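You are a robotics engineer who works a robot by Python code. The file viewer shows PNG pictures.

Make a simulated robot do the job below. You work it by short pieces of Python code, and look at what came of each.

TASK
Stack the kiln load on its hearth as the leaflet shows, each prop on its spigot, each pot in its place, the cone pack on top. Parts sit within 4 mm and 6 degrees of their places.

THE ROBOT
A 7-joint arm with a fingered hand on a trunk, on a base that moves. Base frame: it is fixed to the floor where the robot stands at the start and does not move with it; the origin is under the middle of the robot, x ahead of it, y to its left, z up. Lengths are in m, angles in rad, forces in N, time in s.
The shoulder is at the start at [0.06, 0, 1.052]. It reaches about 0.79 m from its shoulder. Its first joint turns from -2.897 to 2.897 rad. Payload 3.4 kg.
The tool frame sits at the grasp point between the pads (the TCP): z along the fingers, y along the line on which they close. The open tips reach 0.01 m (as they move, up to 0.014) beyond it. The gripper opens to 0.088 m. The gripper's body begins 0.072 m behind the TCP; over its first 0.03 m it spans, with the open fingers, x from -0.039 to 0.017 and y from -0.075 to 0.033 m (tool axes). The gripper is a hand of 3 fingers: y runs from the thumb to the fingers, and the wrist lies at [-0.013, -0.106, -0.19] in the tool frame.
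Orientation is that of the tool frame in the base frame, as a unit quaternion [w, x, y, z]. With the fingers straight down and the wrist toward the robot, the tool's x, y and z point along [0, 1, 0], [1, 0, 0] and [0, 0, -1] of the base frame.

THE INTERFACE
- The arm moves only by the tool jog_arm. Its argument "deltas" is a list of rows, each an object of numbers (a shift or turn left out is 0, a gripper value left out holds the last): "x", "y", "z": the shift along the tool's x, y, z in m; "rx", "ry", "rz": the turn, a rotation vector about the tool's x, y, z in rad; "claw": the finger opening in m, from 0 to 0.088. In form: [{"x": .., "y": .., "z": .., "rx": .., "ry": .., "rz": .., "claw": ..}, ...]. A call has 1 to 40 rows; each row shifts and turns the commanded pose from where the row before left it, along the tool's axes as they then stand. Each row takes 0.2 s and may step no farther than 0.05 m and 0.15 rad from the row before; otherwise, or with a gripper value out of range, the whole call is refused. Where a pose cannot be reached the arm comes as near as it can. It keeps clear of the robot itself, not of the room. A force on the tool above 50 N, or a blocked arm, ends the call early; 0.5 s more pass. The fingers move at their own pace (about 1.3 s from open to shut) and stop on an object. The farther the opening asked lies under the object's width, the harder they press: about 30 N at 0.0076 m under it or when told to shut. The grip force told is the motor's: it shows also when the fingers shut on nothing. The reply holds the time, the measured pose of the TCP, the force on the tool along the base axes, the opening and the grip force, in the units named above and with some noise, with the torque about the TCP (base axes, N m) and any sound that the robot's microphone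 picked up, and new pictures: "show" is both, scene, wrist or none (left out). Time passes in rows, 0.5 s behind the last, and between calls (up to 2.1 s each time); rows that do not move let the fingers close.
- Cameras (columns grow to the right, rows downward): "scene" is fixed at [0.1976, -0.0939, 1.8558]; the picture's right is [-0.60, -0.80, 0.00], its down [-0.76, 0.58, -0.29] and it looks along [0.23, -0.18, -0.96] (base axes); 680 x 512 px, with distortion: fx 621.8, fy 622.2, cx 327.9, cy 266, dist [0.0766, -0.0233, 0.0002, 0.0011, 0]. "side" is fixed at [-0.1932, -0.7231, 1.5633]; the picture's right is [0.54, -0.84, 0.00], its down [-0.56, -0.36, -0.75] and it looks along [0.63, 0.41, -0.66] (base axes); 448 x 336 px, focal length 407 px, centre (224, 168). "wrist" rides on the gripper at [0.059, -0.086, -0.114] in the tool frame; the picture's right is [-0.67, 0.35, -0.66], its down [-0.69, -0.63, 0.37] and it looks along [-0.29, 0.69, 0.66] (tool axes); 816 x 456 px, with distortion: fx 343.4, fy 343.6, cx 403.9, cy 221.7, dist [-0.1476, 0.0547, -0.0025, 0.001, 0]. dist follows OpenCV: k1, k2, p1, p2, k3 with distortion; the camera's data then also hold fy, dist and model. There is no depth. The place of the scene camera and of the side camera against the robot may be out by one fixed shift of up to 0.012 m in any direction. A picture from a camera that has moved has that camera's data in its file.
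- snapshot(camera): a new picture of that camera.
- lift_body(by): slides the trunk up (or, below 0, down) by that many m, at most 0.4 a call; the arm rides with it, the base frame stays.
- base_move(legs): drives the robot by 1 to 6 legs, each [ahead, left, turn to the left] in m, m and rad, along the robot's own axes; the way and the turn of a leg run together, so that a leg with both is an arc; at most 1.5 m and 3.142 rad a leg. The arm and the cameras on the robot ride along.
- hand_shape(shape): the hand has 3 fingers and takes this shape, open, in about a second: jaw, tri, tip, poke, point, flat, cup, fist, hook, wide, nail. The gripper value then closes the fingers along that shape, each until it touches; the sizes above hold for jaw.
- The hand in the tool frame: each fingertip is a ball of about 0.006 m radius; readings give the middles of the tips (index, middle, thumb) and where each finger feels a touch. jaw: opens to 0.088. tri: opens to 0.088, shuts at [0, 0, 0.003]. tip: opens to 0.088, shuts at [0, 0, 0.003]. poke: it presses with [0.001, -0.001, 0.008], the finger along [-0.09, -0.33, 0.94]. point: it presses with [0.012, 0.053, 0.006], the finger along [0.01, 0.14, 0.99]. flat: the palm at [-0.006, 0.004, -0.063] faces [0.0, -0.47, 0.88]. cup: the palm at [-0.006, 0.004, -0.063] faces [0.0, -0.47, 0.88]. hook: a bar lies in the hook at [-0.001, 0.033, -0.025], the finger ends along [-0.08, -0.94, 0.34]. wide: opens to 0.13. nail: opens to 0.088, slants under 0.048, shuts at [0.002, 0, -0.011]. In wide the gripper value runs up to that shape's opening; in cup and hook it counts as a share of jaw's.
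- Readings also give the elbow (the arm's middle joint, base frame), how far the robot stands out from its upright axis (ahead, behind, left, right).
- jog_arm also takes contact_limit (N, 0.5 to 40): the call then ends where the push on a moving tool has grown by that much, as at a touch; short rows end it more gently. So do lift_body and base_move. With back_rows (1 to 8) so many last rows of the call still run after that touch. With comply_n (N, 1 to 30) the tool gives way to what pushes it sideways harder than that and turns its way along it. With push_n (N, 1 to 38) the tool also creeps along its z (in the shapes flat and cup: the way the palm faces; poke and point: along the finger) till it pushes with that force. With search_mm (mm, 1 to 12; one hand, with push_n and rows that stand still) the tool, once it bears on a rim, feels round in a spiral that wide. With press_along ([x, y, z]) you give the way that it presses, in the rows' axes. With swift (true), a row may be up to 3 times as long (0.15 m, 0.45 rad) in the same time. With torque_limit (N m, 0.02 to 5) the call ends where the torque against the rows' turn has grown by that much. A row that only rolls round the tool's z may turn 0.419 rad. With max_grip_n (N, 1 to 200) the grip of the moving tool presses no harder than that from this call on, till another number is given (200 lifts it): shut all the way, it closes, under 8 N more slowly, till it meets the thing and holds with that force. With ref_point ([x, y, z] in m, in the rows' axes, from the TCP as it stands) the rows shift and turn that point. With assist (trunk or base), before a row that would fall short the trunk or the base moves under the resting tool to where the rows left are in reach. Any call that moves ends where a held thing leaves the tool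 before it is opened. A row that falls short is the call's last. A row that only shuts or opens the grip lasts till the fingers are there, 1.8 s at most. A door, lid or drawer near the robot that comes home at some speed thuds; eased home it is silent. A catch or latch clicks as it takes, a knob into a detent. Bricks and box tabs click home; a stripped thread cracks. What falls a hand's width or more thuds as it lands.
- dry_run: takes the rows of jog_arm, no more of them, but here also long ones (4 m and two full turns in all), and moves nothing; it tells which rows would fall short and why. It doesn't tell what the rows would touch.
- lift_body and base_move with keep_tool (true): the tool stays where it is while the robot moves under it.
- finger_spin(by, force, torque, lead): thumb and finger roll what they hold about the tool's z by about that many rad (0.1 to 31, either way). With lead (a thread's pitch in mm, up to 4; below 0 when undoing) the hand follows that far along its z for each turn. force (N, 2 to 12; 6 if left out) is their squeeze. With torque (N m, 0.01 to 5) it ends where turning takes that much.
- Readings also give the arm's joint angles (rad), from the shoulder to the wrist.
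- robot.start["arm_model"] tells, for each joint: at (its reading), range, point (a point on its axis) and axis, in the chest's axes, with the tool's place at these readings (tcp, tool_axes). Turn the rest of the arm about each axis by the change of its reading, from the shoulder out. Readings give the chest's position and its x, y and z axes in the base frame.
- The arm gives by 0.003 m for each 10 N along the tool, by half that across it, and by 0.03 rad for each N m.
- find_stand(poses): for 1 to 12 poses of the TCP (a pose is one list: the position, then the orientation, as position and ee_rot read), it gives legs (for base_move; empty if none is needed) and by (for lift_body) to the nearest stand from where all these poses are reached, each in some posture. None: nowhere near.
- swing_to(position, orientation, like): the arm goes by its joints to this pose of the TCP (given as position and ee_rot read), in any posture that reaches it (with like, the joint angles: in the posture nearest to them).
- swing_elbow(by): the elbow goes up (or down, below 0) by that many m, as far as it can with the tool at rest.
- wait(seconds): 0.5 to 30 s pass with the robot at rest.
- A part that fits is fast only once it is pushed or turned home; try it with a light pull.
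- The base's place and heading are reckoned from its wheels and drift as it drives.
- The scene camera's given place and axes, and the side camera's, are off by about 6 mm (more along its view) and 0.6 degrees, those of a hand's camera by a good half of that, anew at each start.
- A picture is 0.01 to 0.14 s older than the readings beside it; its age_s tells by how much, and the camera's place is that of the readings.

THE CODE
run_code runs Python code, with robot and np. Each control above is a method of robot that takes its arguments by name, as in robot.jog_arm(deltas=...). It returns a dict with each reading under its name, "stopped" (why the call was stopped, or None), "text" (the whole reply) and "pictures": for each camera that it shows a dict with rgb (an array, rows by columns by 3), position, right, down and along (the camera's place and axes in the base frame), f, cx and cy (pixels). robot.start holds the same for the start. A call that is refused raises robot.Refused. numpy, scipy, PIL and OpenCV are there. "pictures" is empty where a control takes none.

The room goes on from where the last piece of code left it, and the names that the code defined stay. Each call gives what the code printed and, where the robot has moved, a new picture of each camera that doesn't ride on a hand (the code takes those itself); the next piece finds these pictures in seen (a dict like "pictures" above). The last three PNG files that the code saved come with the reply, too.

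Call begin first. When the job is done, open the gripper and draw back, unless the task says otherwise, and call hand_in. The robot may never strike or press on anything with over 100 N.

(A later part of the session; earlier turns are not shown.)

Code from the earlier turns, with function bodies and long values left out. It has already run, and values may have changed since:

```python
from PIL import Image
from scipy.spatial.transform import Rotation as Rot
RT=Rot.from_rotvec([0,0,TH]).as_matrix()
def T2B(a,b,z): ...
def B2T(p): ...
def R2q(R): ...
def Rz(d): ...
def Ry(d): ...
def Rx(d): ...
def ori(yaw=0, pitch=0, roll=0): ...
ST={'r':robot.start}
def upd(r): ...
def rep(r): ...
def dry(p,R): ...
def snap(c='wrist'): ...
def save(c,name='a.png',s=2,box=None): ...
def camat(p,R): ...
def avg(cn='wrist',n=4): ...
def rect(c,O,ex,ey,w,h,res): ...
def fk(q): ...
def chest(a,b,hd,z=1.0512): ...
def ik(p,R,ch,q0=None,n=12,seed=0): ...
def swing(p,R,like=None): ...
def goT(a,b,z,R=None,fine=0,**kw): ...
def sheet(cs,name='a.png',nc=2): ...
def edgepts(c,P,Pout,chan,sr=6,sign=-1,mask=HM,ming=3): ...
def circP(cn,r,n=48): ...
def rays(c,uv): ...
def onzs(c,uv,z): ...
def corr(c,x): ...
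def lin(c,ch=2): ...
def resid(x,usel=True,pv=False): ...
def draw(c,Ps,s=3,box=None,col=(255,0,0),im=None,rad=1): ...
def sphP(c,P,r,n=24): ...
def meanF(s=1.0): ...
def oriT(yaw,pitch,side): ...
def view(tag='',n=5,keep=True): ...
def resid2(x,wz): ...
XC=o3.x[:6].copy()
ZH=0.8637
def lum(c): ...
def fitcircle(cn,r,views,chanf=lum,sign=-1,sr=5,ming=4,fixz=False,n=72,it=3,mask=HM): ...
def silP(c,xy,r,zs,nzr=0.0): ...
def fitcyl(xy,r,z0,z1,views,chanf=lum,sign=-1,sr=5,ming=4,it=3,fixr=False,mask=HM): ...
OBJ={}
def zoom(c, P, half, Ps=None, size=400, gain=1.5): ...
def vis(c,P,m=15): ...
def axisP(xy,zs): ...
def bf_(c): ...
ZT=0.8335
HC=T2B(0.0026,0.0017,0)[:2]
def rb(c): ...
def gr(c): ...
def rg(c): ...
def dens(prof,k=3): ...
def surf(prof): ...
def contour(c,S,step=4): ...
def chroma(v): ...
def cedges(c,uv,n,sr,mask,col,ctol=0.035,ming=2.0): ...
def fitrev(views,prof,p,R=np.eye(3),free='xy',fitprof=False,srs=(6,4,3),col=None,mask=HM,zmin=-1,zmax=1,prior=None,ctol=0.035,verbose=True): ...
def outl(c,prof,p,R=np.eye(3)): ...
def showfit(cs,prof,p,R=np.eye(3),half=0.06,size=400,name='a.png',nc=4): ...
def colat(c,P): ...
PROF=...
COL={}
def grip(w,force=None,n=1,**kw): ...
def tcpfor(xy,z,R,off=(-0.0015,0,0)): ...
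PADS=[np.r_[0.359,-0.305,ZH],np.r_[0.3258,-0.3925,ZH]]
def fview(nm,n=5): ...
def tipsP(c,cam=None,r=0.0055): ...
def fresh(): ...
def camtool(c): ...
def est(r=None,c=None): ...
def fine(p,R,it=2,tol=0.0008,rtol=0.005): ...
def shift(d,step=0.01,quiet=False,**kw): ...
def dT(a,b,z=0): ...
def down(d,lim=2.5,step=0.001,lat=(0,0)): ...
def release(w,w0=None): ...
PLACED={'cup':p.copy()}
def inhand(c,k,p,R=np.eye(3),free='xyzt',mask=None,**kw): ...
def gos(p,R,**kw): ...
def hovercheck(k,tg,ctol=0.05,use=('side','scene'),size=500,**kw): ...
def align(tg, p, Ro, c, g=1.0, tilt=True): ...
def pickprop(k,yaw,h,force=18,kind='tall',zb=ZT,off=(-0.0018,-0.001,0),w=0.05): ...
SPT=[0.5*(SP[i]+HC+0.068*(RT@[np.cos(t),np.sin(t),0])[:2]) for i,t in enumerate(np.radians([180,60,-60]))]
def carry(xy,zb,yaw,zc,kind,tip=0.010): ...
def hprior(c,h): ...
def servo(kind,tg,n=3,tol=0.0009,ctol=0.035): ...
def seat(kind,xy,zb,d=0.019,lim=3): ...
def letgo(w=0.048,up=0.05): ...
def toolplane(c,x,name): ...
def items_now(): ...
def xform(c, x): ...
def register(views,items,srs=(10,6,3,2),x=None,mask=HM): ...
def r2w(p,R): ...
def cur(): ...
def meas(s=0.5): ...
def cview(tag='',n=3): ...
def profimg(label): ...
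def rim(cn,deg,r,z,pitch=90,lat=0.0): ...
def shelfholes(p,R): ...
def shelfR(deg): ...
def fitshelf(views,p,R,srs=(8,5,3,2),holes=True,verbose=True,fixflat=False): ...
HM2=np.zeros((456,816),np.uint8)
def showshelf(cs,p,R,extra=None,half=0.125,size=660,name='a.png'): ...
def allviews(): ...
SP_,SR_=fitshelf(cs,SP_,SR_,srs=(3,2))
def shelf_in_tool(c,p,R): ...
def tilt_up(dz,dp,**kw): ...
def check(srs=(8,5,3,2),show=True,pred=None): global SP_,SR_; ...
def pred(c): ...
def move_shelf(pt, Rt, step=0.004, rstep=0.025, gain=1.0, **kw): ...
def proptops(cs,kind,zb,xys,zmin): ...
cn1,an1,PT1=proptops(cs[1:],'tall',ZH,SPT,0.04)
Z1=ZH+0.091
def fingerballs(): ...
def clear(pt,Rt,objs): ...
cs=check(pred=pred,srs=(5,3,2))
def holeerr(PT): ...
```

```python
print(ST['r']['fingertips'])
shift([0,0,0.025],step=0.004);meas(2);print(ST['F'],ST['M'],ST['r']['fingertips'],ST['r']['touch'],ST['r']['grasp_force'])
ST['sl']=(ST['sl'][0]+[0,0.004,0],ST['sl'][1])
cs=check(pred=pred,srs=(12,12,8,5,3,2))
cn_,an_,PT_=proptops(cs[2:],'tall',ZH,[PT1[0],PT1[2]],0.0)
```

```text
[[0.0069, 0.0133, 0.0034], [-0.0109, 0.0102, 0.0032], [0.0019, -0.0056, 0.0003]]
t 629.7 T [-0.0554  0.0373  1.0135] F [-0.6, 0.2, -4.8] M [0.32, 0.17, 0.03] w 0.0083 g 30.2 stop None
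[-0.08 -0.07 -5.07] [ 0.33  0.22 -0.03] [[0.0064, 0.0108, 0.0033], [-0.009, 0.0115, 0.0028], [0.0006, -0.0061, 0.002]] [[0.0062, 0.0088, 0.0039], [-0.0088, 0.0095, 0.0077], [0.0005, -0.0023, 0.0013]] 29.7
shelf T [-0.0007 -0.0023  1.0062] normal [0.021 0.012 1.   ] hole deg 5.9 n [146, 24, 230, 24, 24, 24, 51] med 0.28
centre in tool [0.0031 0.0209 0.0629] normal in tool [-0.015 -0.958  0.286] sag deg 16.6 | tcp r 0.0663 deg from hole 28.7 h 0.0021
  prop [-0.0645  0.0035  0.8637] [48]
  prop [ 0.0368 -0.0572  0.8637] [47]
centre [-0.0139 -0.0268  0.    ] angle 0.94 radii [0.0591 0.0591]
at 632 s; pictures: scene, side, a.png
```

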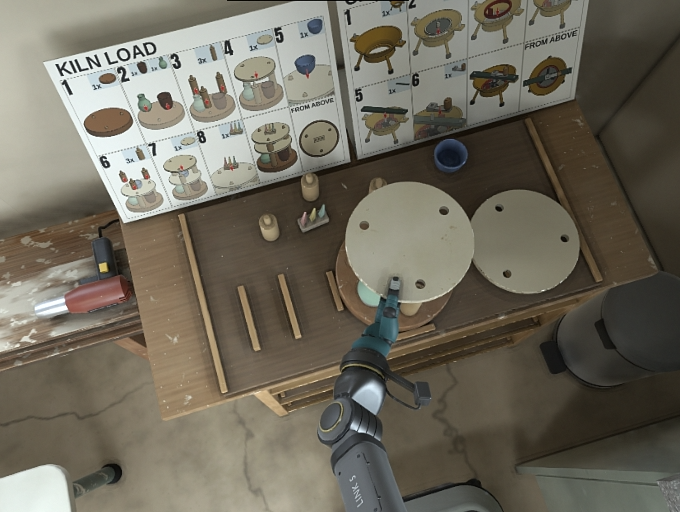

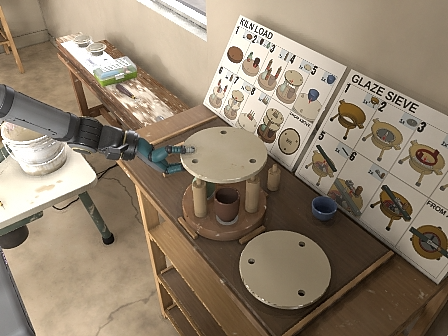

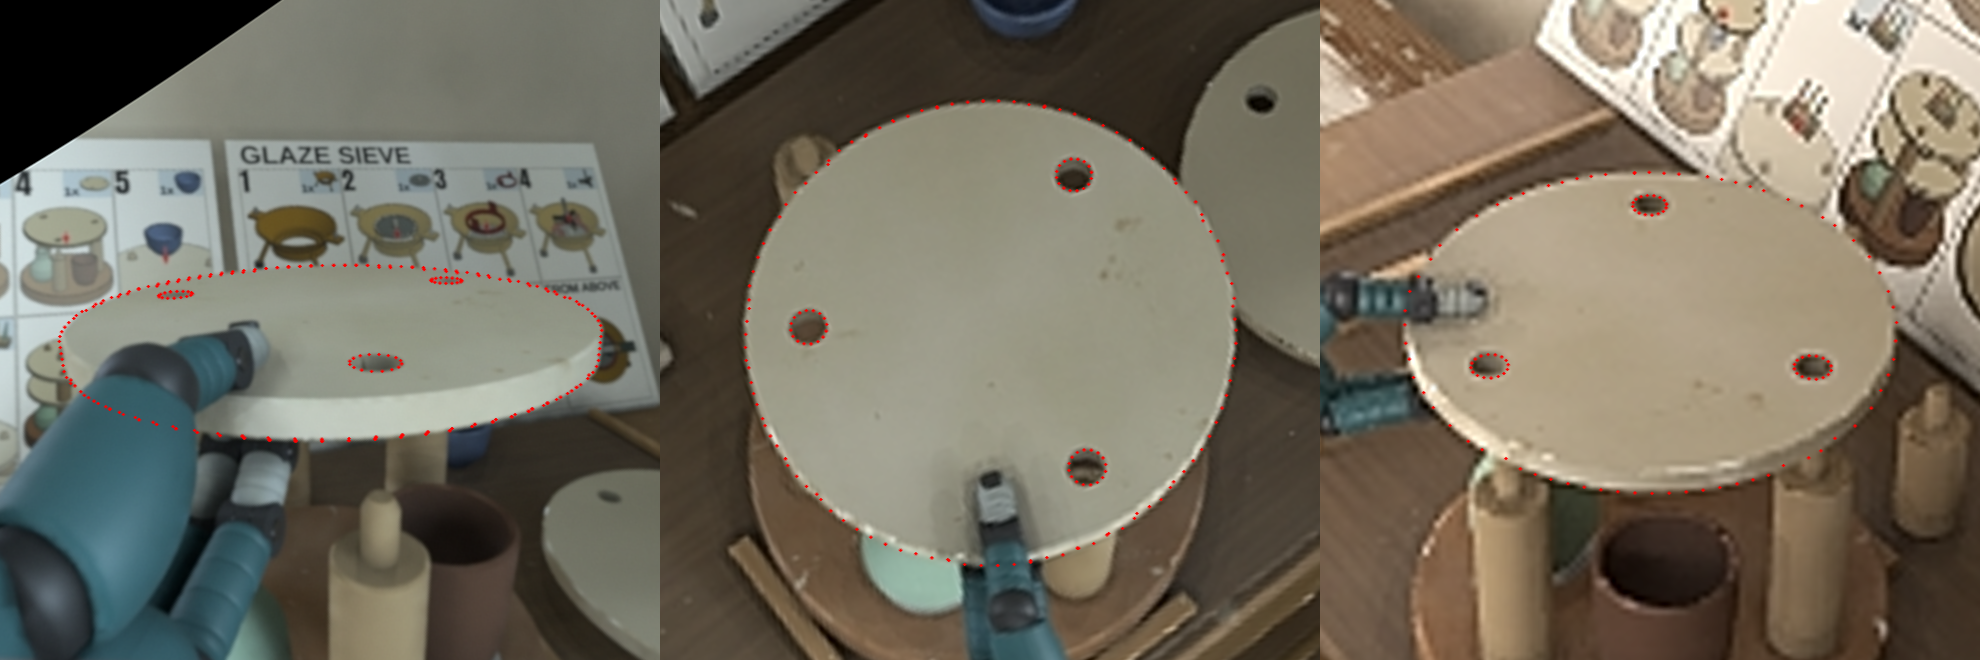

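```python
for i in (0,2):
    p,Ro,_=fitrev([cs[0],cs[2]],PROF['tall'],np.r_[PT1[i],ZH],free='xyt',col=COL['prop'],ctol=0.05,srs=(3,2),mask=HM2,zmax=0.09)
clear(np.r_[cn1,Z1],shelfR(an1),[('tall',np.r_[PT1[0],ZH]),('vase',PLACED['vase'])])
def holeerr(PT):
    H=shelfholes(SP_,SR_)-0.01*SR_[:,2];E=[];Z=[]
    for h in H:
        k=np.argmin(np.linalg.norm(PT-h[:2],axis=1));E.append(RT[:2,:2].T@(h[:2]-PT[k])*1000);Z.append(h[2])
    E=np.array(E);print('  hole err',E.round(1).tolist(),'z',np.round(Z,4));return np.linalg.norm(E,axis=1).max(),np.array(Z)
move_shelf(np.r_[cn1,1.0],shelfR(an1),step=0.003)
cs=check(pred=pred,srs=(8,5,3,2),show=False);holeerr(PT1)
move_shelf(np.r_[cn1,0.982],shelfR(an1),step=0.003)
cs=check(pred=pred,srs=(8,5,3,2));em,Z=holeerr(PT1);print(ST['F'],ST['r']['fingertips'],ST['r']['touch'])
```

```text
fit T [-0.0656  0.0011  0.8637] axis [ 0.005 -0.001  1.   ] n [125, 39] med px 0.19
fit T [ 0.0364 -0.0576  0.8637] axis [-0.004 -0.008  1.   ] n [29, 36] med px 0.26
i tip [-0.0524  0.0249  0.9523] [np.float64(5.0), np.float64(16.9)]
m tip [-0.0464  0.0377  0.9513] [np.float64(19.1), np.float64(5.7)]
i dip [-0.0567  0.0261  0.939 ] [np.float64(3.4), np.float64(17.1)]
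m dip [-0.0496  0.0406  0.9376] [np.float64(19.4), np.float64(4.3)]
i pip [-0.0751  0.0347  0.929 ] [np.float64(11.6), np.float64(28.5)]
m pip [-0.0641  0.0511  0.9239] [np.float64(26.5), np.float64(14.9)]
t 633.6 T [-0.0539  0.0354  1.003 ] F [0.7, 0.1, -4.4] M [0.3, 0.2, -0.03] w 0.0084 g 29.6 stop None
shelf T [0.0037 0.0023 1.0006] normal [0.006 0.003 1.   ] hole deg -0.1 n [129, 24, 228, 24, 24, 24, 52] med 0.33
centre in tool [0.0036 0.0205 0.0618] normal in tool [-0.019 -0.956  0.292] sag deg 17.0 | tcp r 0.0652 deg from hole 29.0 h 0.0016
  hole err [[0.6, 0.6], [1.0, 1.1], [0.9, 1.2]] z [1.001  1.0005 1.0002]
t 636.3 T [-0.0556  0.0348  0.9866] F [-0.3, -0.2, -5.6] M [0.26, 0.2, -0.03] w 0.0083 g 29.9 stop None
shelf T [0.0026 0.0005 0.9822] normal [-0.009 -0.022  1.   ] hole deg -0.5 n [140, 24, 225, 24, 24, 24, 70, 18] med 0.33
centre in tool [0.0025 0.0218 0.0629] normal in tool [ 0.008 -0.955  0.296] sag deg 17.2 | tcp r 0.0666 deg from hole 28.7 h 0.0021
  hole err [[-0.5, -1.7], [0.4, -0.5], [-0.6, -0.4]] z [0.9816 0.9813 0.9838]
[ 0.    0.21 -5.04] [[0.0047, 0.0102, 0.0033], [-0.0077, 0.0115, 0.0014], [-0.0003, -0.0055, 0.0021]] [[0.0042, 0.0084, 0.0039], [-0.0085, 0.0094, 0.0066], [0.0005, -0.0034, 0.0011]]
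at 637 s; pictures: scene, side, a.png
```

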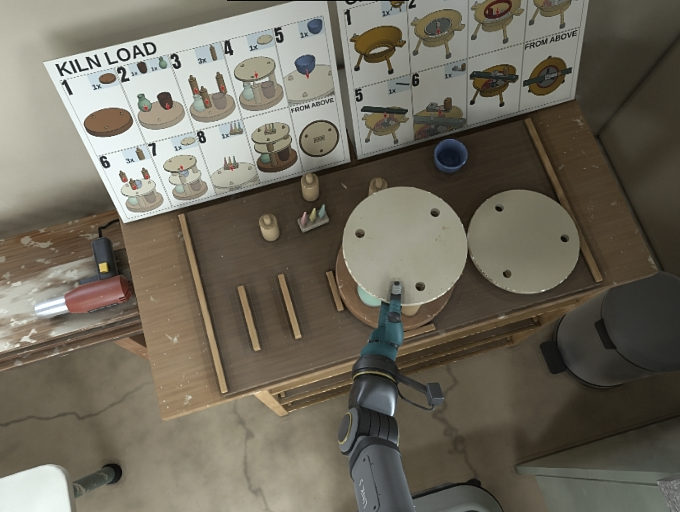

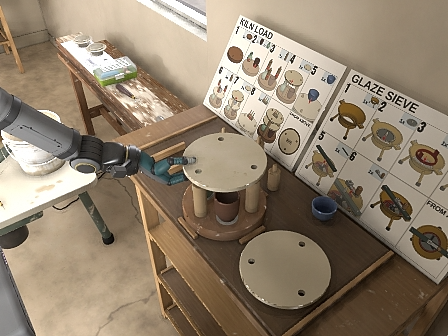

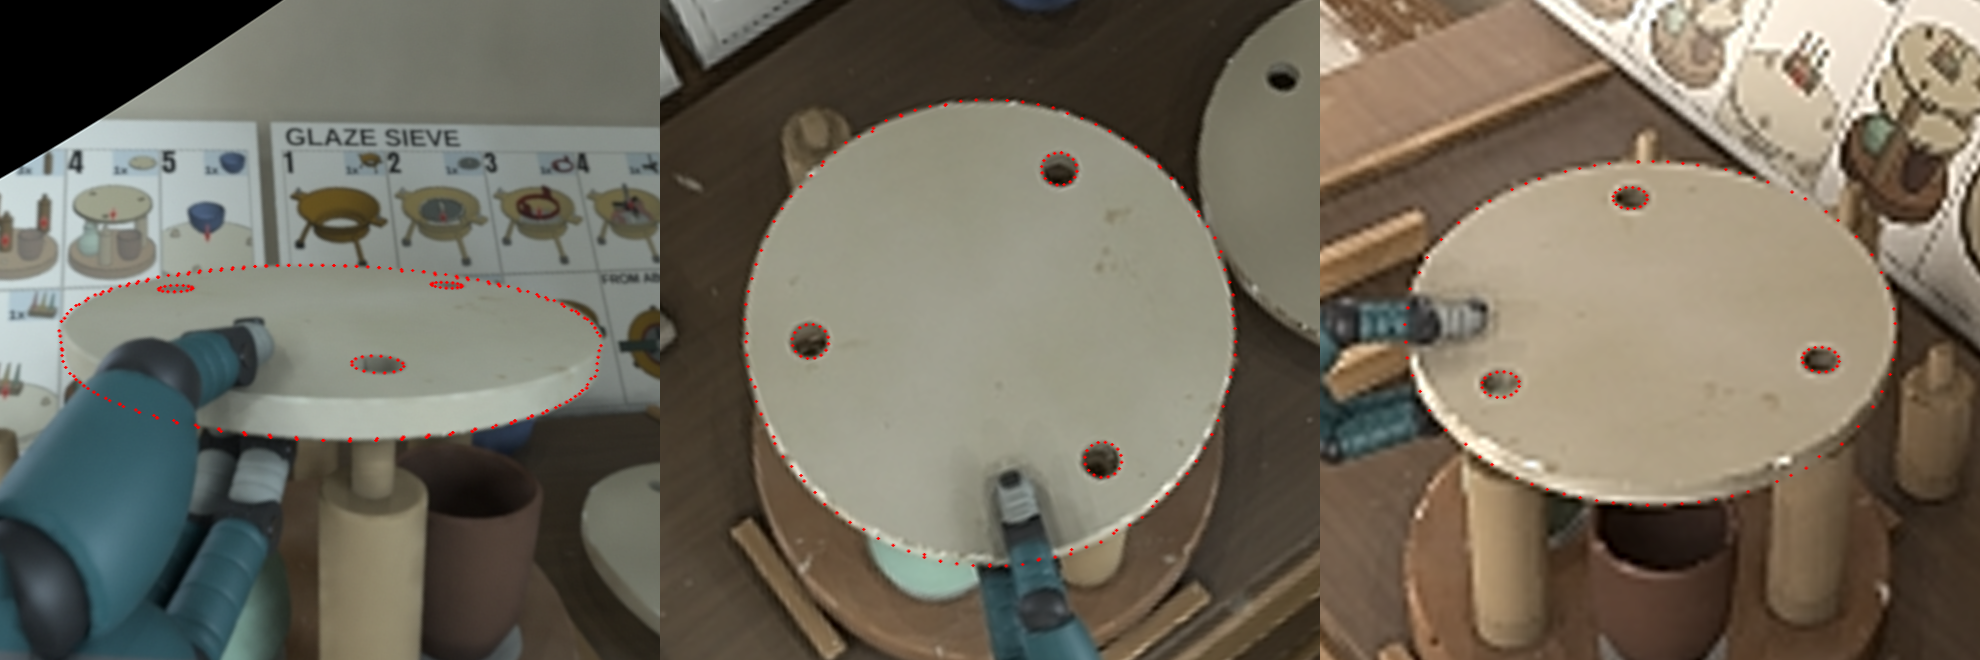

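```python
cs=check(pred=pred,srs=(8,5,3,2),show=False);em,Z=holeerr(PT1)
for i in range(3):
    if em<1.4 and np.ptp(Z)<0.003: break
    if em>4: raise RuntimeError('slipped')
    move_shelf(np.r_[cn1,0.981],shelfR(an1),step=0.003,gain=0.8)
    cs=check(pred=pred,srs=(8,5,3,2),show=False);em,Z=holeerr(PT1)
if em<1.8:
    r=shift([0,0,0.967-Z.mean()],step=0.003,contact_limit=3);meas();print(ST['F'])
    cs=check(pred=pred,srs=(8,5,3,2));em,Z=holeerr(PT1)
```

```text
shelf T [0.0026 0.0005 0.9822] normal [-0.01  -0.021  1.   ] hole deg -0.5 n [140, 24, 224, 24, 24, 24, 70, 16, 10] med 0.33
centre in tool [0.0025 0.0218 0.0629] normal in tool [ 0.008 -0.955  0.295] sag deg 17.2 | tcp r 0.0666 deg from hole 28.8 h 0.0022
  hole err [[-0.5, -1.8], [0.4, -0.5], [-0.7, -0.4]] z [0.9815 0.9813 0.9838]
t 638.7 T [-0.0555  0.0347  0.9875] F [-0.1, 0.5, -4.6] M [0.28, 0.23, -0.02] w 0.0083 g 29.9 stop None
shelf T [0.0038 0.0014 0.981 ] normal [-0.004 -0.01   1.   ] hole deg 0.2 n [135, 22, 225, 24, 24, 24, 57, 9] med 0.29
centre in tool [0.0029 0.0219 0.0633] normal in tool [ 0.009 -0.955  0.296] sag deg 17.2 | tcp r 0.067 deg from hole 29.0 h 0.0021
  hole err [[0.7, 0.0], [1.0, 0.0], [1.3, 0.2]] z [0.9807 0.9805 0.9817]
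t 641.1 T [-0.055   0.0365  0.9752] F [0.5, -0.5, -4.1] M [0.23, 0.18, -0.02] w 0.0081 g 30.5 stop None
[ 0.28 -0.02 -5.21]
shelf T [0.0034 0.0018 0.9675] normal [-0.012 -0.015  1.   ] hole deg -0.0 n [158, 24, 221, 24, 24, 24, 62, 12, 9] med 0.28
centre in tool [0.0032 0.021  0.0633] normal in tool [ 0.019 -0.957  0.29 ] sag deg 16.9 | tcp r 0.0668 deg from hole 29.5 h 0.0017
  hole err [[0.3, 0.2], [0.7, 0.5], [0.7, 0.7]] z [0.9667 0.967  0.9687]
at 642 s; pictures: scene, side, a.png
```

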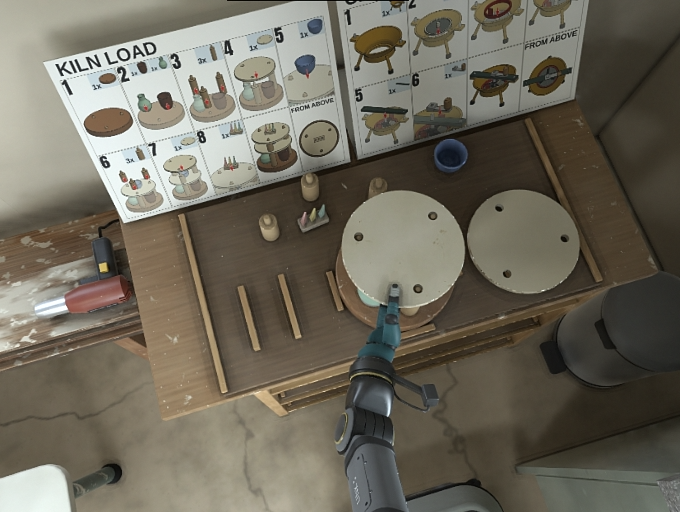

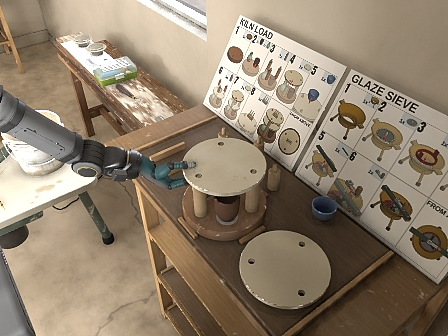

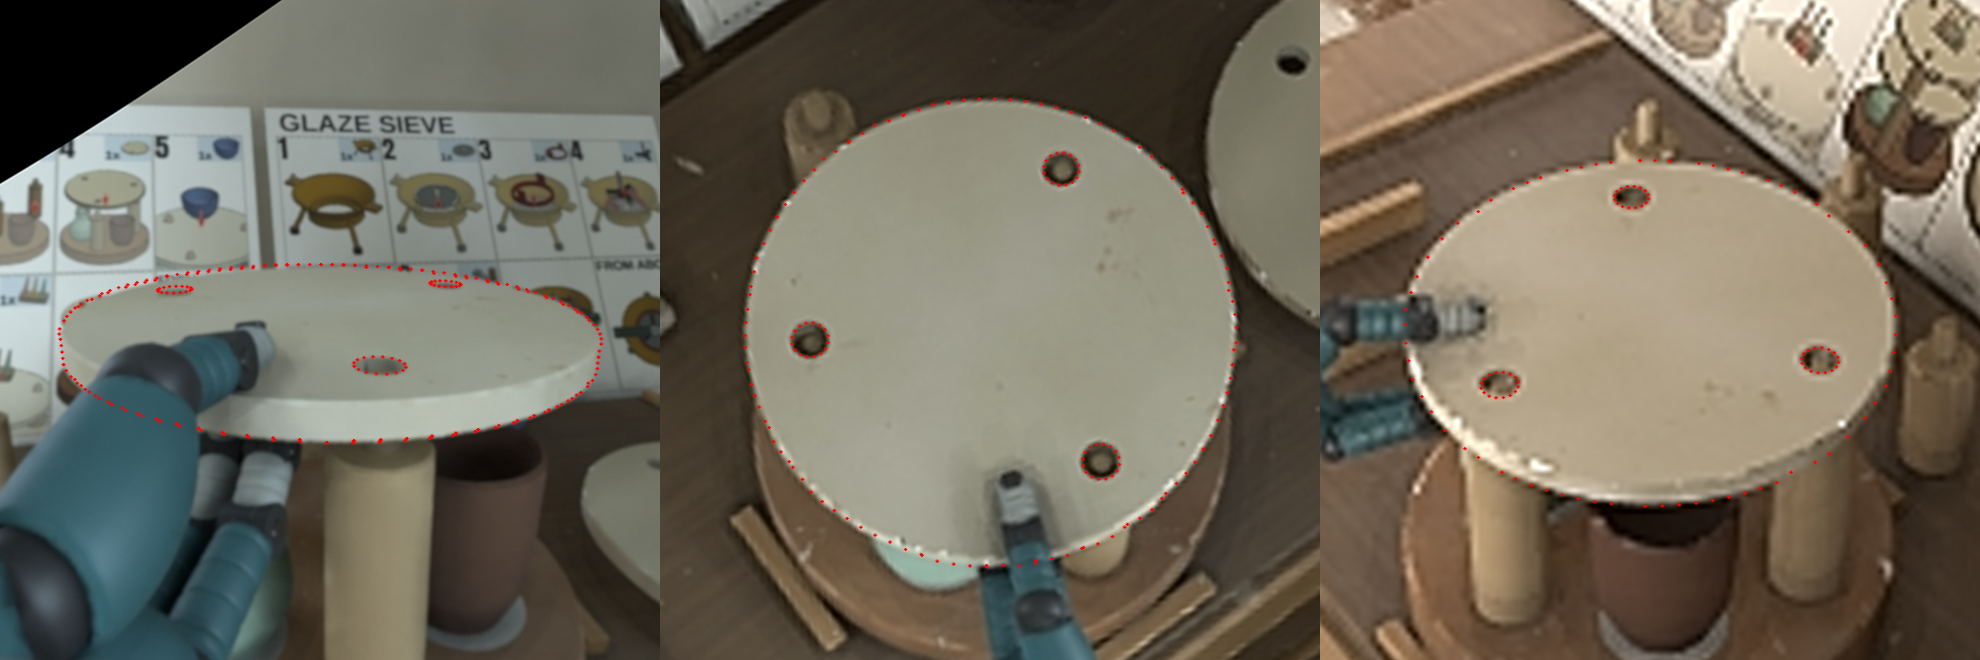

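```python
r=shift([0,0,-0.0135],step=0.0015,contact_limit=4);meas(1);print(ST['F'],ST['M'],ST['r']['fingertips'],ST['r']['touch'])
cs=check(pred=pred,srs=(8,5,3,2));em,Z=holeerr(PT1)
```

```text
t 644.3 T [-0.0543  0.0364  0.9617] F [-0.4, 0.4, -5.0] M [0.28, 0.21, 0.0] w 0.0083 g 29.9 stop None
[-0.1  -0.21 -4.81] [ 0.24  0.21 -0.04] [[0.0062, 0.012, 0.0033], [-0.0079, 0.0118, 0.0015], [0.0017, -0.0057, 0.0022]] [[0.006, 0.0075, 0.0039], [-0.0074, 0.0089, 0.0064], [0.0005, -0.0028, 0.0007]]
shelf T [0.0037 0.0016 0.9552] normal [-0.006 -0.006  1.   ] hole deg -0.4 n [146, 19, 219, 24, 24, 24, 57, 10] med 0.31
centre in tool [0.0032 0.0213 0.0628] normal in tool [ 0.009 -0.956  0.293] sag deg 17.0 | tcp r 0.0664 deg from hole 29.9 h 0.0019
  hole err [[0.6, -0.5], [1.4, 0.5], [0.5, 0.7]] z [0.9548 0.9551 0.9558]
at 646 s; pictures: scene, side, a.png
```

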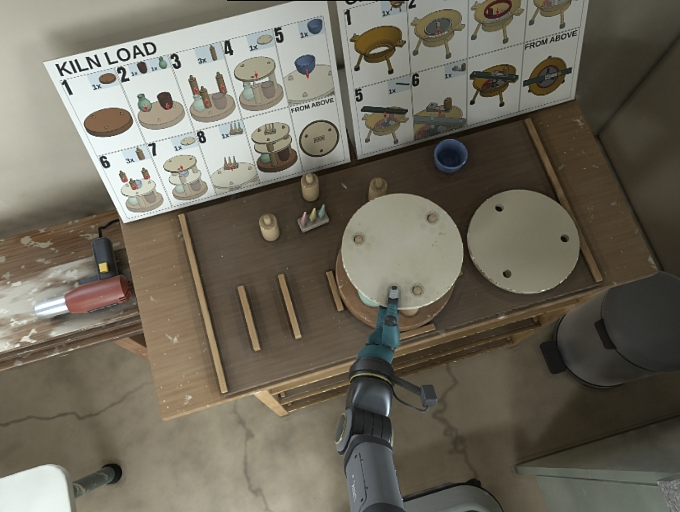

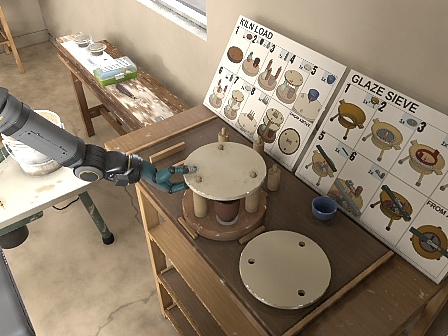

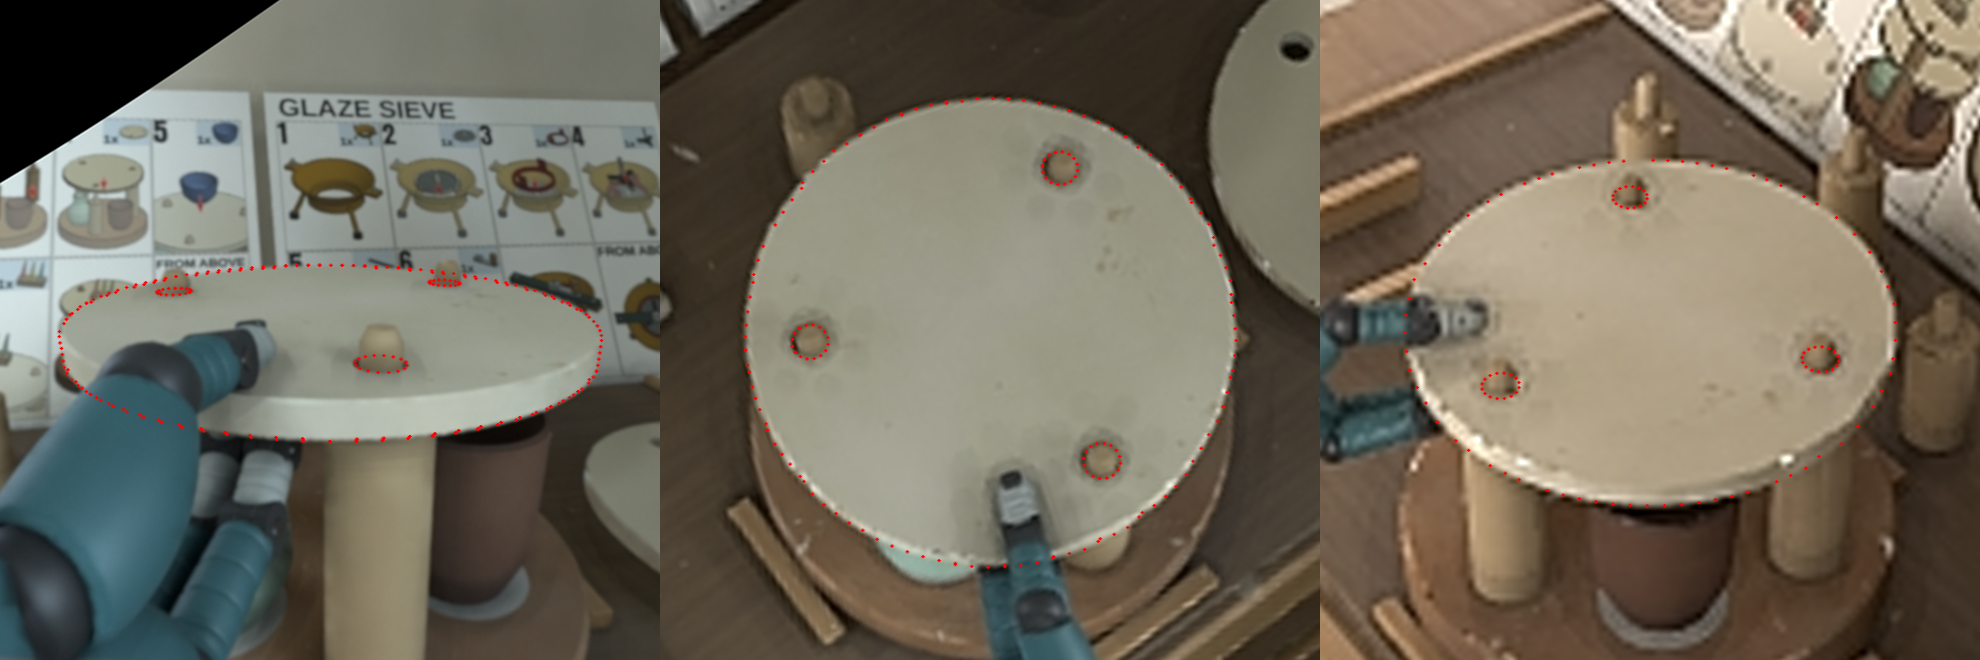

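```python
r=shift([0,0,-0.0012],step=0.0006,contact_limit=3);meas(1);print(ST['F'],ST['M'])
for f in (18,9,4):
    grip(0.0,f,n=2)
meas(1);print(ST['F'],ST['M'])
r=upd(robot.jog_arm(deltas=[{'claw':w} for w in (0.011,0.015,0.019,0.022)]));meas(1);print(ST['F'],ST['M'],ST['r']['gripper_width'],ST['r']['fingertips'],ST['r'].get('touch'))
cs=check(srs=(5,3,2));em,Z=holeerr(PT1);save(cs[0],'b.png',2)
```

```text
t 646.4 T [-0.0559  0.0352  0.9606] F [-0.3, 0.0, -2.0] M [0.21, 0.26, 0.0] w 0.0083 g 30.1 stop None
[ 0.49 -0.12 -1.4 ] [0.25 0.19 0.04]
t 648.5 T [-0.0561  0.0352  0.9601] F [-0.1, -0.3, -3.3] M [0.13, 0.16, 0.02] w 0.0087 g 18.7 stop None
tips [[0.0062, 0.012, 0.0033], [-0.0101, 0.0118, 0.002], [0.0015, -0.007, 0.002]] [('touch', [[0.0071, 0.0079, 0.0036], [-0.0119, 0.0085, 0.0063], [0.001, -0.0041, 0.0008]])]
t 649.3 T [-0.056   0.0351  0.9602] F [-0.1, -0.7, -3.3] M [0.05, 0.06, -0.02] w 0.0092 g 9.4 stop None
tips [[0.0051, 0.0104, 0.0021], [-0.0101, 0.0118, 0.002], [0.0014, -0.0076, 0.0018]] [('touch', [[0.0056, 0.0074, 0.004], [-0.011, 0.0082, 0.0056], [0.0012, -0.0039, 0.0006]])]
t 650.3 T [-0.0562  0.0353  0.9604] F [-0.8, 0.1, -2.2] M [0.05, 0.04, 0.01] w 0.0085 g 4.0 stop None
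tips [[0.0041, 0.0115, 0.0029], [-0.0089, 0.0121, 0.0032], [0.0004, -0.0081, 0.0021]] [('touch', [[0.0049, 0.0088, 0.005], [-0.0087, 0.0087, 0.004], [0.0, -0.004, 0.0007]])]
[-0.39  0.1  -2.97] [0.04 0.03 0.01]
[ 0.11  0.   -0.16] [ 0.   -0.01 -0.01] 0.0201 [[0.0056, 0.0165, 0.0032], [-0.0084, 0.0175, 0.0036], [-0.0005, -0.0173, 0.0032]] None
shelf T [0.0035 0.0021 0.9555] normal [-0.003  0.001  1.   ] hole deg -0.6 n [153, 20, 218, 24, 24, 24, 55, 11] med 0.33
centre in tool [0.0018 0.0205 0.0632] normal in tool [ 0.002 -0.956  0.295] sag deg 17.1 | tcp r 0.0665 deg from hole 28.8 h 0.0009
  hole err [[0.4, -0.2], [1.4, 1.1], [0.2, 1.3]] z [0.9553 0.9556 0.9555]
at 655 s; pictures: scene, side, a.png, b.png
```

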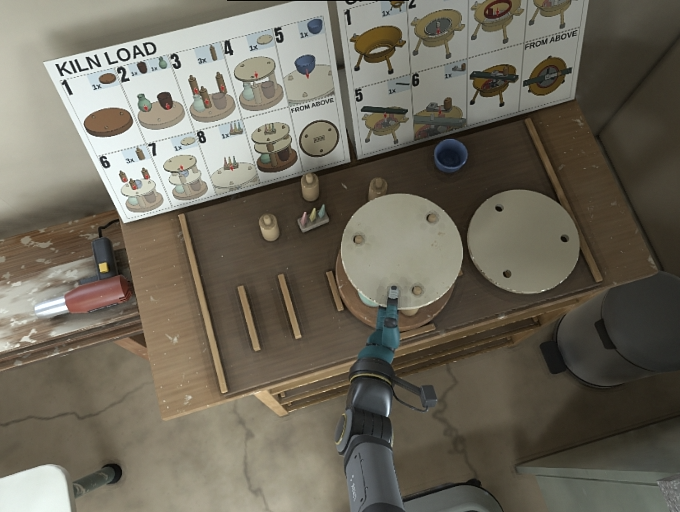

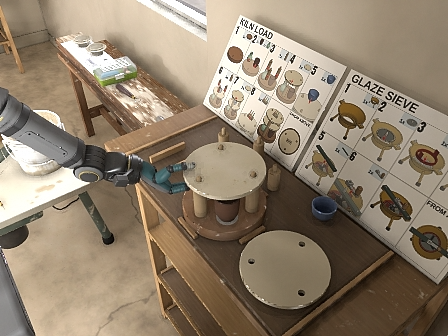

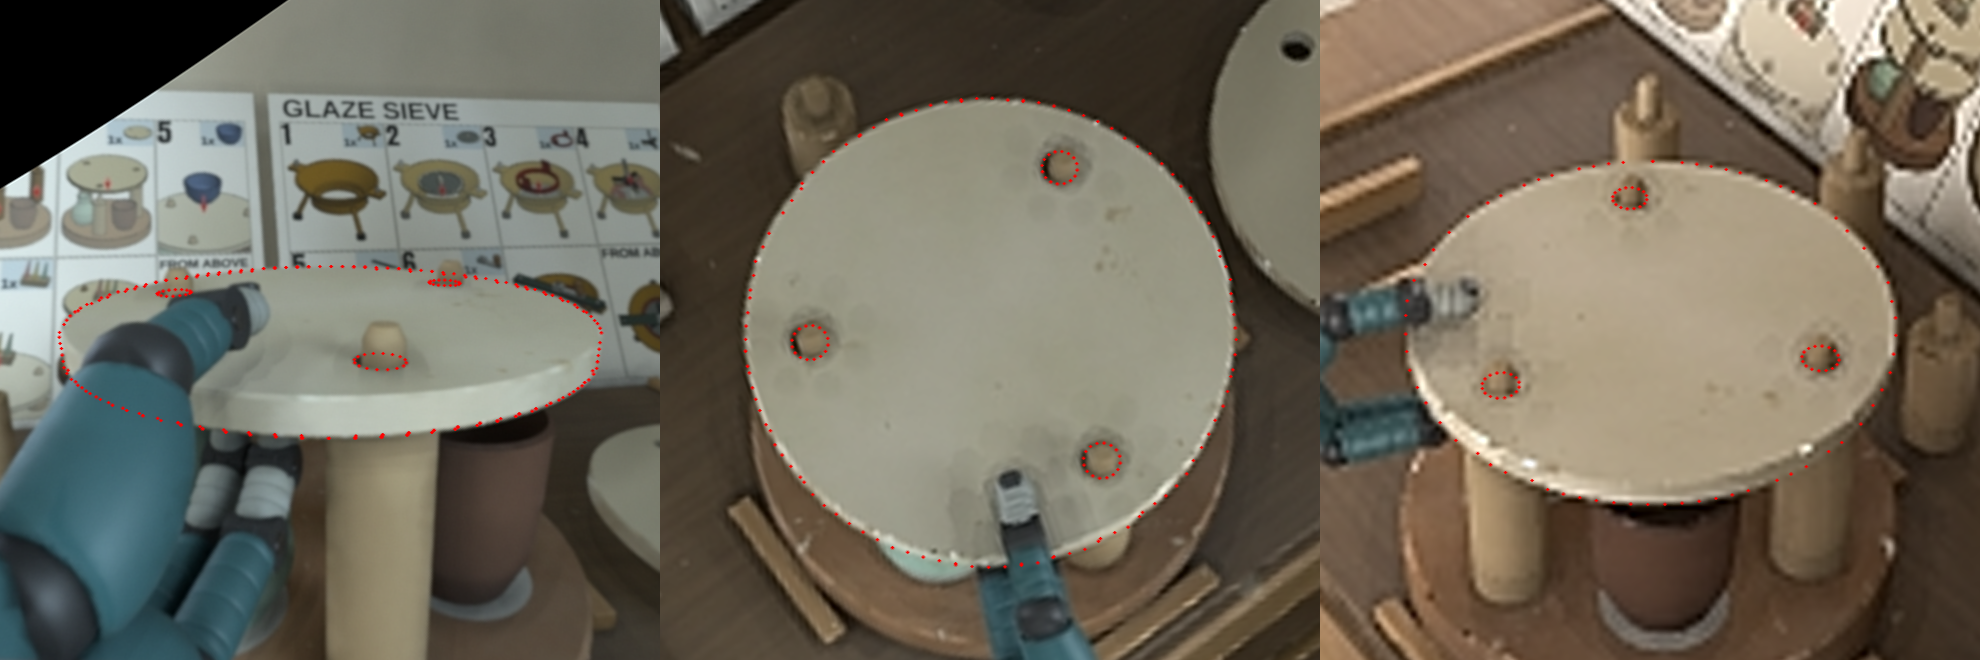

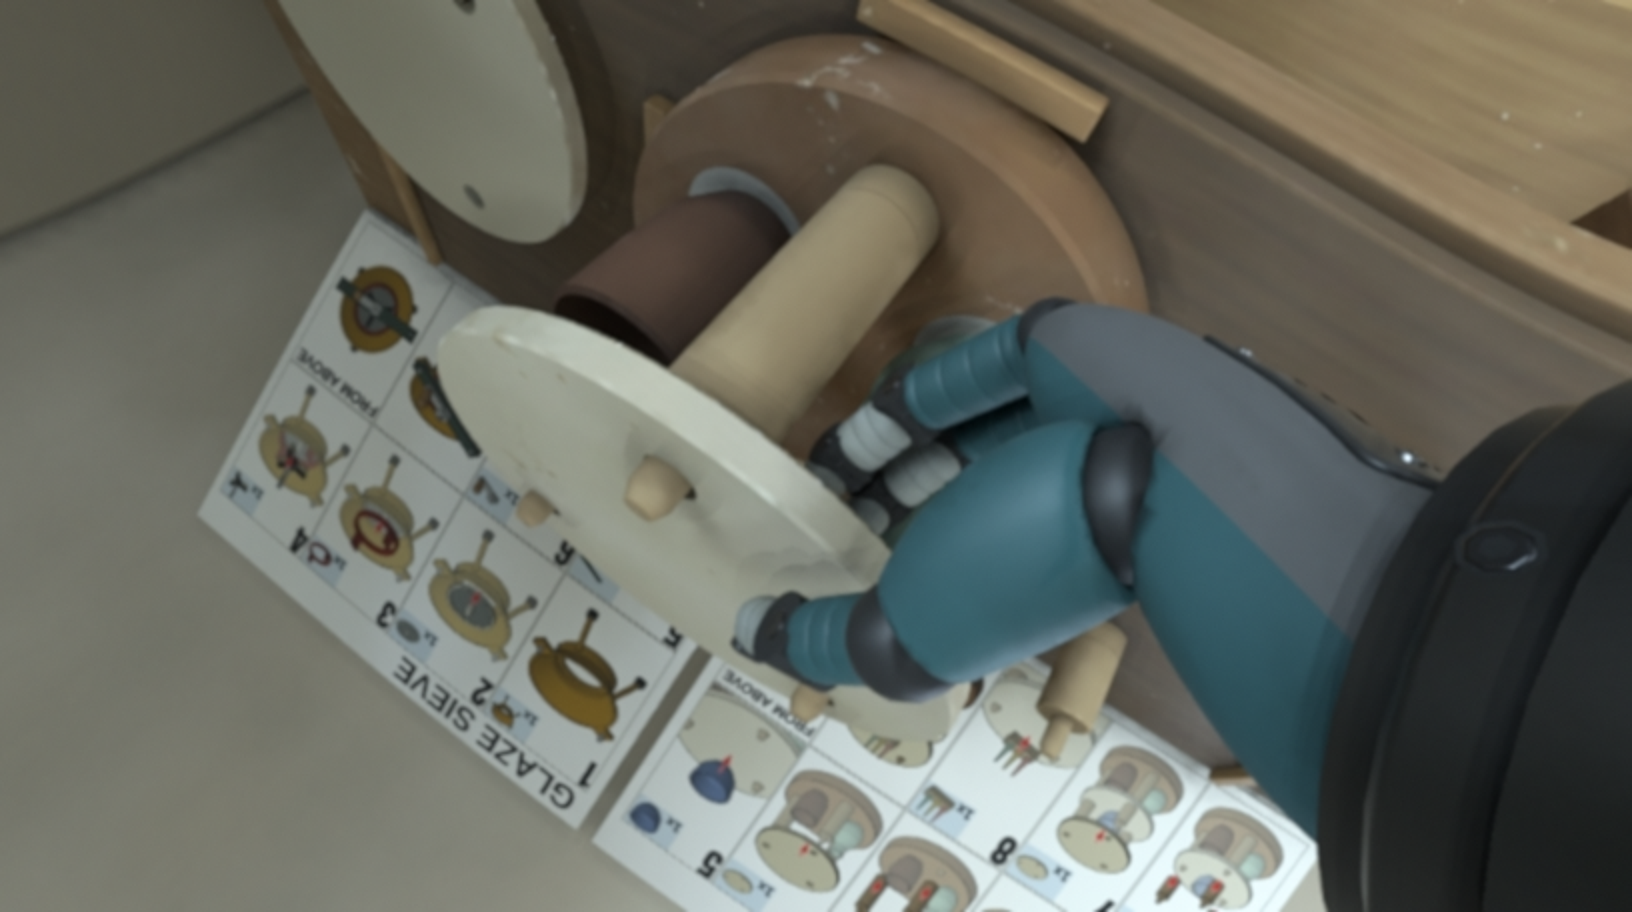

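```python
t=np.radians(30);r=shift(dT(-np.cos(t),np.sin(t))*0.075,step=0.004,contact_limit=2.5);meas()
gos(T2B(-0.15,0.12,0.90),ori(-30,90,180),step=0.015);va=cview()
gos(T2B(-0.16,0.05,0.89),ori(0,90,180),step=0.015);vb=cview()
cs=[va,vb,fview('side'),fview('scene')]
def verify(cs,lst):
    out=[]
    for nm,k,p0,colk,zmax in lst:
        p,Ro,_=fitrev(cs,PROF[k],p0,free='xyzt',col=COL.get(colk),ctol=0.05,srs=(4,3,2),mask=HM2,verbose=False,zmax=zmax)
        print(nm,'err mm',(RT.T@(p-p0)*1000).round(1),'tilt deg',round(np.degrees(np.arccos(min(1,Ro[2,2]))),1),[len(o[1]) for o in ST['obs']]);out.append((k,p,Ro))
    return out
L1=[('vase','vase',PADS[0],'vase',1),('cup','cup',PADS[1],'cup',1)]+[('T%d'%i,'tall',np.r_[SPT[i],ZH],'prop',0.085) for i in range(3)]
o_=verify(cs[:3],L1)
SP_,SR_=fitshelf(cs,SP_,SR_,srs=(3,2),holes=False)
PH=np.r_[HC,0.91];fresh()
sheet([zoom(c,PH,0.11,np.vstack([outl(c,PROF[k],p0) for _,k,p0,_,_ in L1]),660,1.3) for c in cs[:3]],'a.png',3)
```

```text
t 659.0 T [-0.1206  0.0733  0.9611] F [-0.4, -0.3, -0.7] M [0.0, -0.02, -0.02] w 0.0201 g 0.2 stop None
t 661.2 T [-0.1496  0.1224  0.8989] F [0.5, -0.5, 0.3] M [-0.02, 0.04, -0.04] w 0.0202 g 0.2 stop None
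t 664.8 T [-0.1607  0.0533  0.8892] F [0.6, -0.6, -0.1] M [-0.02, 0.0, 0.01] w 0.0202 g 0.0 stop None
vase err mm [ 1.8 -0.  -0.9] tilt deg 0.5 [132, 85]
cup err mm [ 3.9  0.1 -1.2] tilt deg 1.5 [77, 72, 13]
T0 err mm [ 2.4 -1.2 -0.7] tilt deg 0.1 [113, 132, 23]
T1 err mm [-1.2 -0.2  0.3] tilt deg 3.4 [50, 7]
T2 err mm [-2.5 -2.5  4.2] tilt deg 1.6 [15, 37, 21]
shelf T [0.0038 0.0024 0.9559] normal [0. 0. 1.] hole deg -2.0 n [149, 166, 50, 226] med 0.31
at 666 s; pictures: scene, side, a.png
```

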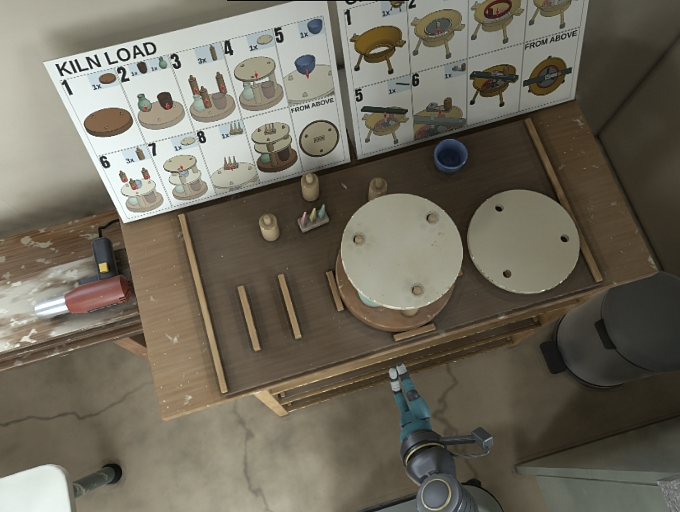

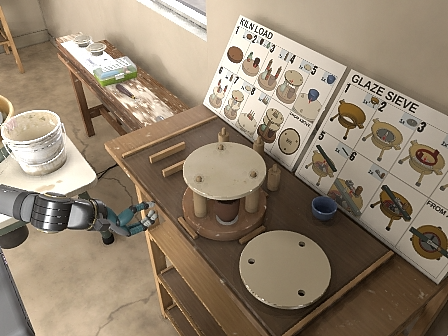

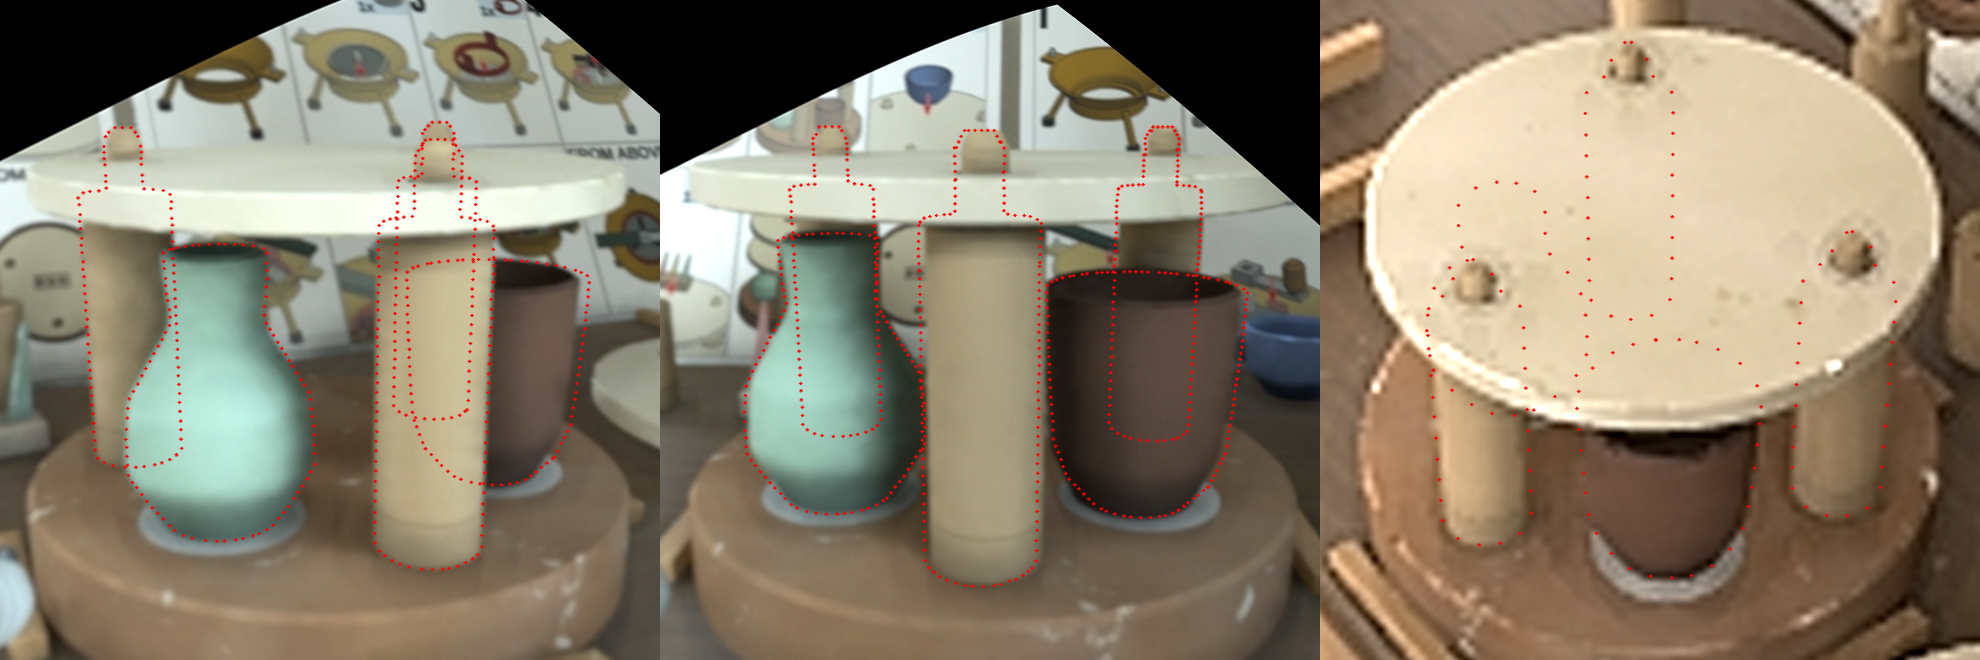

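```python
SH1=np.r_[T2B(0.0033,0.0018,0)[:2],Z1]
gos(T2B(-0.18,0.10,0.92),ori(-5,90,180),step=0.015)
gos(T2B(-0.18,0.20,1.16),ori(-9,90,180))
r=swing(T2B(-0.16,0.20,1.18),ori(0,0),[-0.35,-0.16,0,1.8,0,0.8,0.3]);meas()
r=upd(robot.base_move(legs=[[0.16,0,0]]));rep(r);print(r['robot x, y, heading'],B2T(r['chest position']),r['trunk travel left (down, up)']);meas()
def rawview():
    meas();c=avg('wrist',3);c['tcp'],c['R']=camtool(c);return corr(c,XC)
gos(T2B(0.10,0.10,1.06),ori(0,-5),claw=0.078);v1=rawview()
gos(T2B(0.10,-0.10,1.06),ori(-15,-5));v2=rawview()
gos(T2B(0.12,-0.16,1.03),ori(-5,0));v3=rawview()
its=[('short',np.r_[OBJ[k],ZT]) for k in ('s1','s2','s3')]+[('shelf',np.r_[OBJ['R'],ZH-0.01]),('shelf',SH1+[0,0,0.0005]),('bowl',np.r_[OBJ['bowl'],ZT])]
for v in (v1,v2,v3): register([v],its)
XR=register([v1,v2,v3],its);meas()
c=xform(v2,XR);fresh()
Image.fromarray(draw(c,np.vstack([outl(c,PROF[k],p) for k,p in its if vis(c,p,5)]),2)).save('a.png')
```

```text
t 667.4 T [-0.1803  0.1017  0.9186] F [0.7, 0.1, -0.5] M [0.02, 0.01, -0.02] w 0.0202 g 0.0 stop None
t 670.8 T [-0.1807  0.1963  1.1619] F [0.3, 0.4, -0.9] M [-0.03, 0.0, 0.01] w 0.0202 g 0.1 stop None
t 675.9 T [-0.1609  0.1995  1.1808] F [-0.5, 0.1, 0.5] M [0.01, 0.02, 0.01] w 0.0202 g 0.1 stop None
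[-0.827, 0.023, -0.382, 1.515, -0.293, 1.026, 0.52]
t 678.1 T [0.0002 0.1985 1.1795] F [1.3, -0.7, 1.0] M [0.01, -0.01, -0.03] w 0.0202 g 0.1 stop None
[-0.0723, -0.1613, -0.368] [-0.4809  0.0366  1.0654] [-0.539, 0.051]
t 680.6 T [0.1015 0.1015 1.0588] F [0.2, 0.1, -0.3] M [-0.01, 0.0, 0.0] w 0.0803 g 0.1 stop None
t 683.5 T [ 0.0975 -0.0989  1.0603] F [0.5, 0.0, -0.5] M [-0.03, 0.01, 0.0] w 0.0803 g 0.1 stop None
t 686.3 T [ 0.1201 -0.1589  1.0283] F [0.6, -0.4, -0.3] M [-0.02, 0.03, -0.01] w 0.0803 g 0.0 stop None
reg T mm [-2.  -1.5 -0.3] deg -0.11 n 204 med 0.27
reg T mm [-0.8 -1.1  0.1] deg -0.16 n 319 med 0.23
reg T mm [-3.6 -1.3  0.3] deg -0.03 n 252 med 0.28
reg T mm [-1.6 -1.2 -0.4] deg -0.18 n 711 med 0.58
Traceback (most recent call last):
  File "code75", line 16, in <module>
    Image.fromarray(draw(c,np.vstack([outl(c,PROF[k],p) for k,p in its if vis(c,p,5)]),2)).save('a.png')
                                      ~~~~^^^^^^^^^^^^^
  File "code26", line 73, in outl
    S=surf(dens(prof))@R.T+p;ct=contour(c,S,6);return S.reshape(-1,3)[ct[0]]
                                                                      ~~^^^
TypeError: 'NoneType' object is not subscriptable
at 688 s; pictures: scene, side
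```

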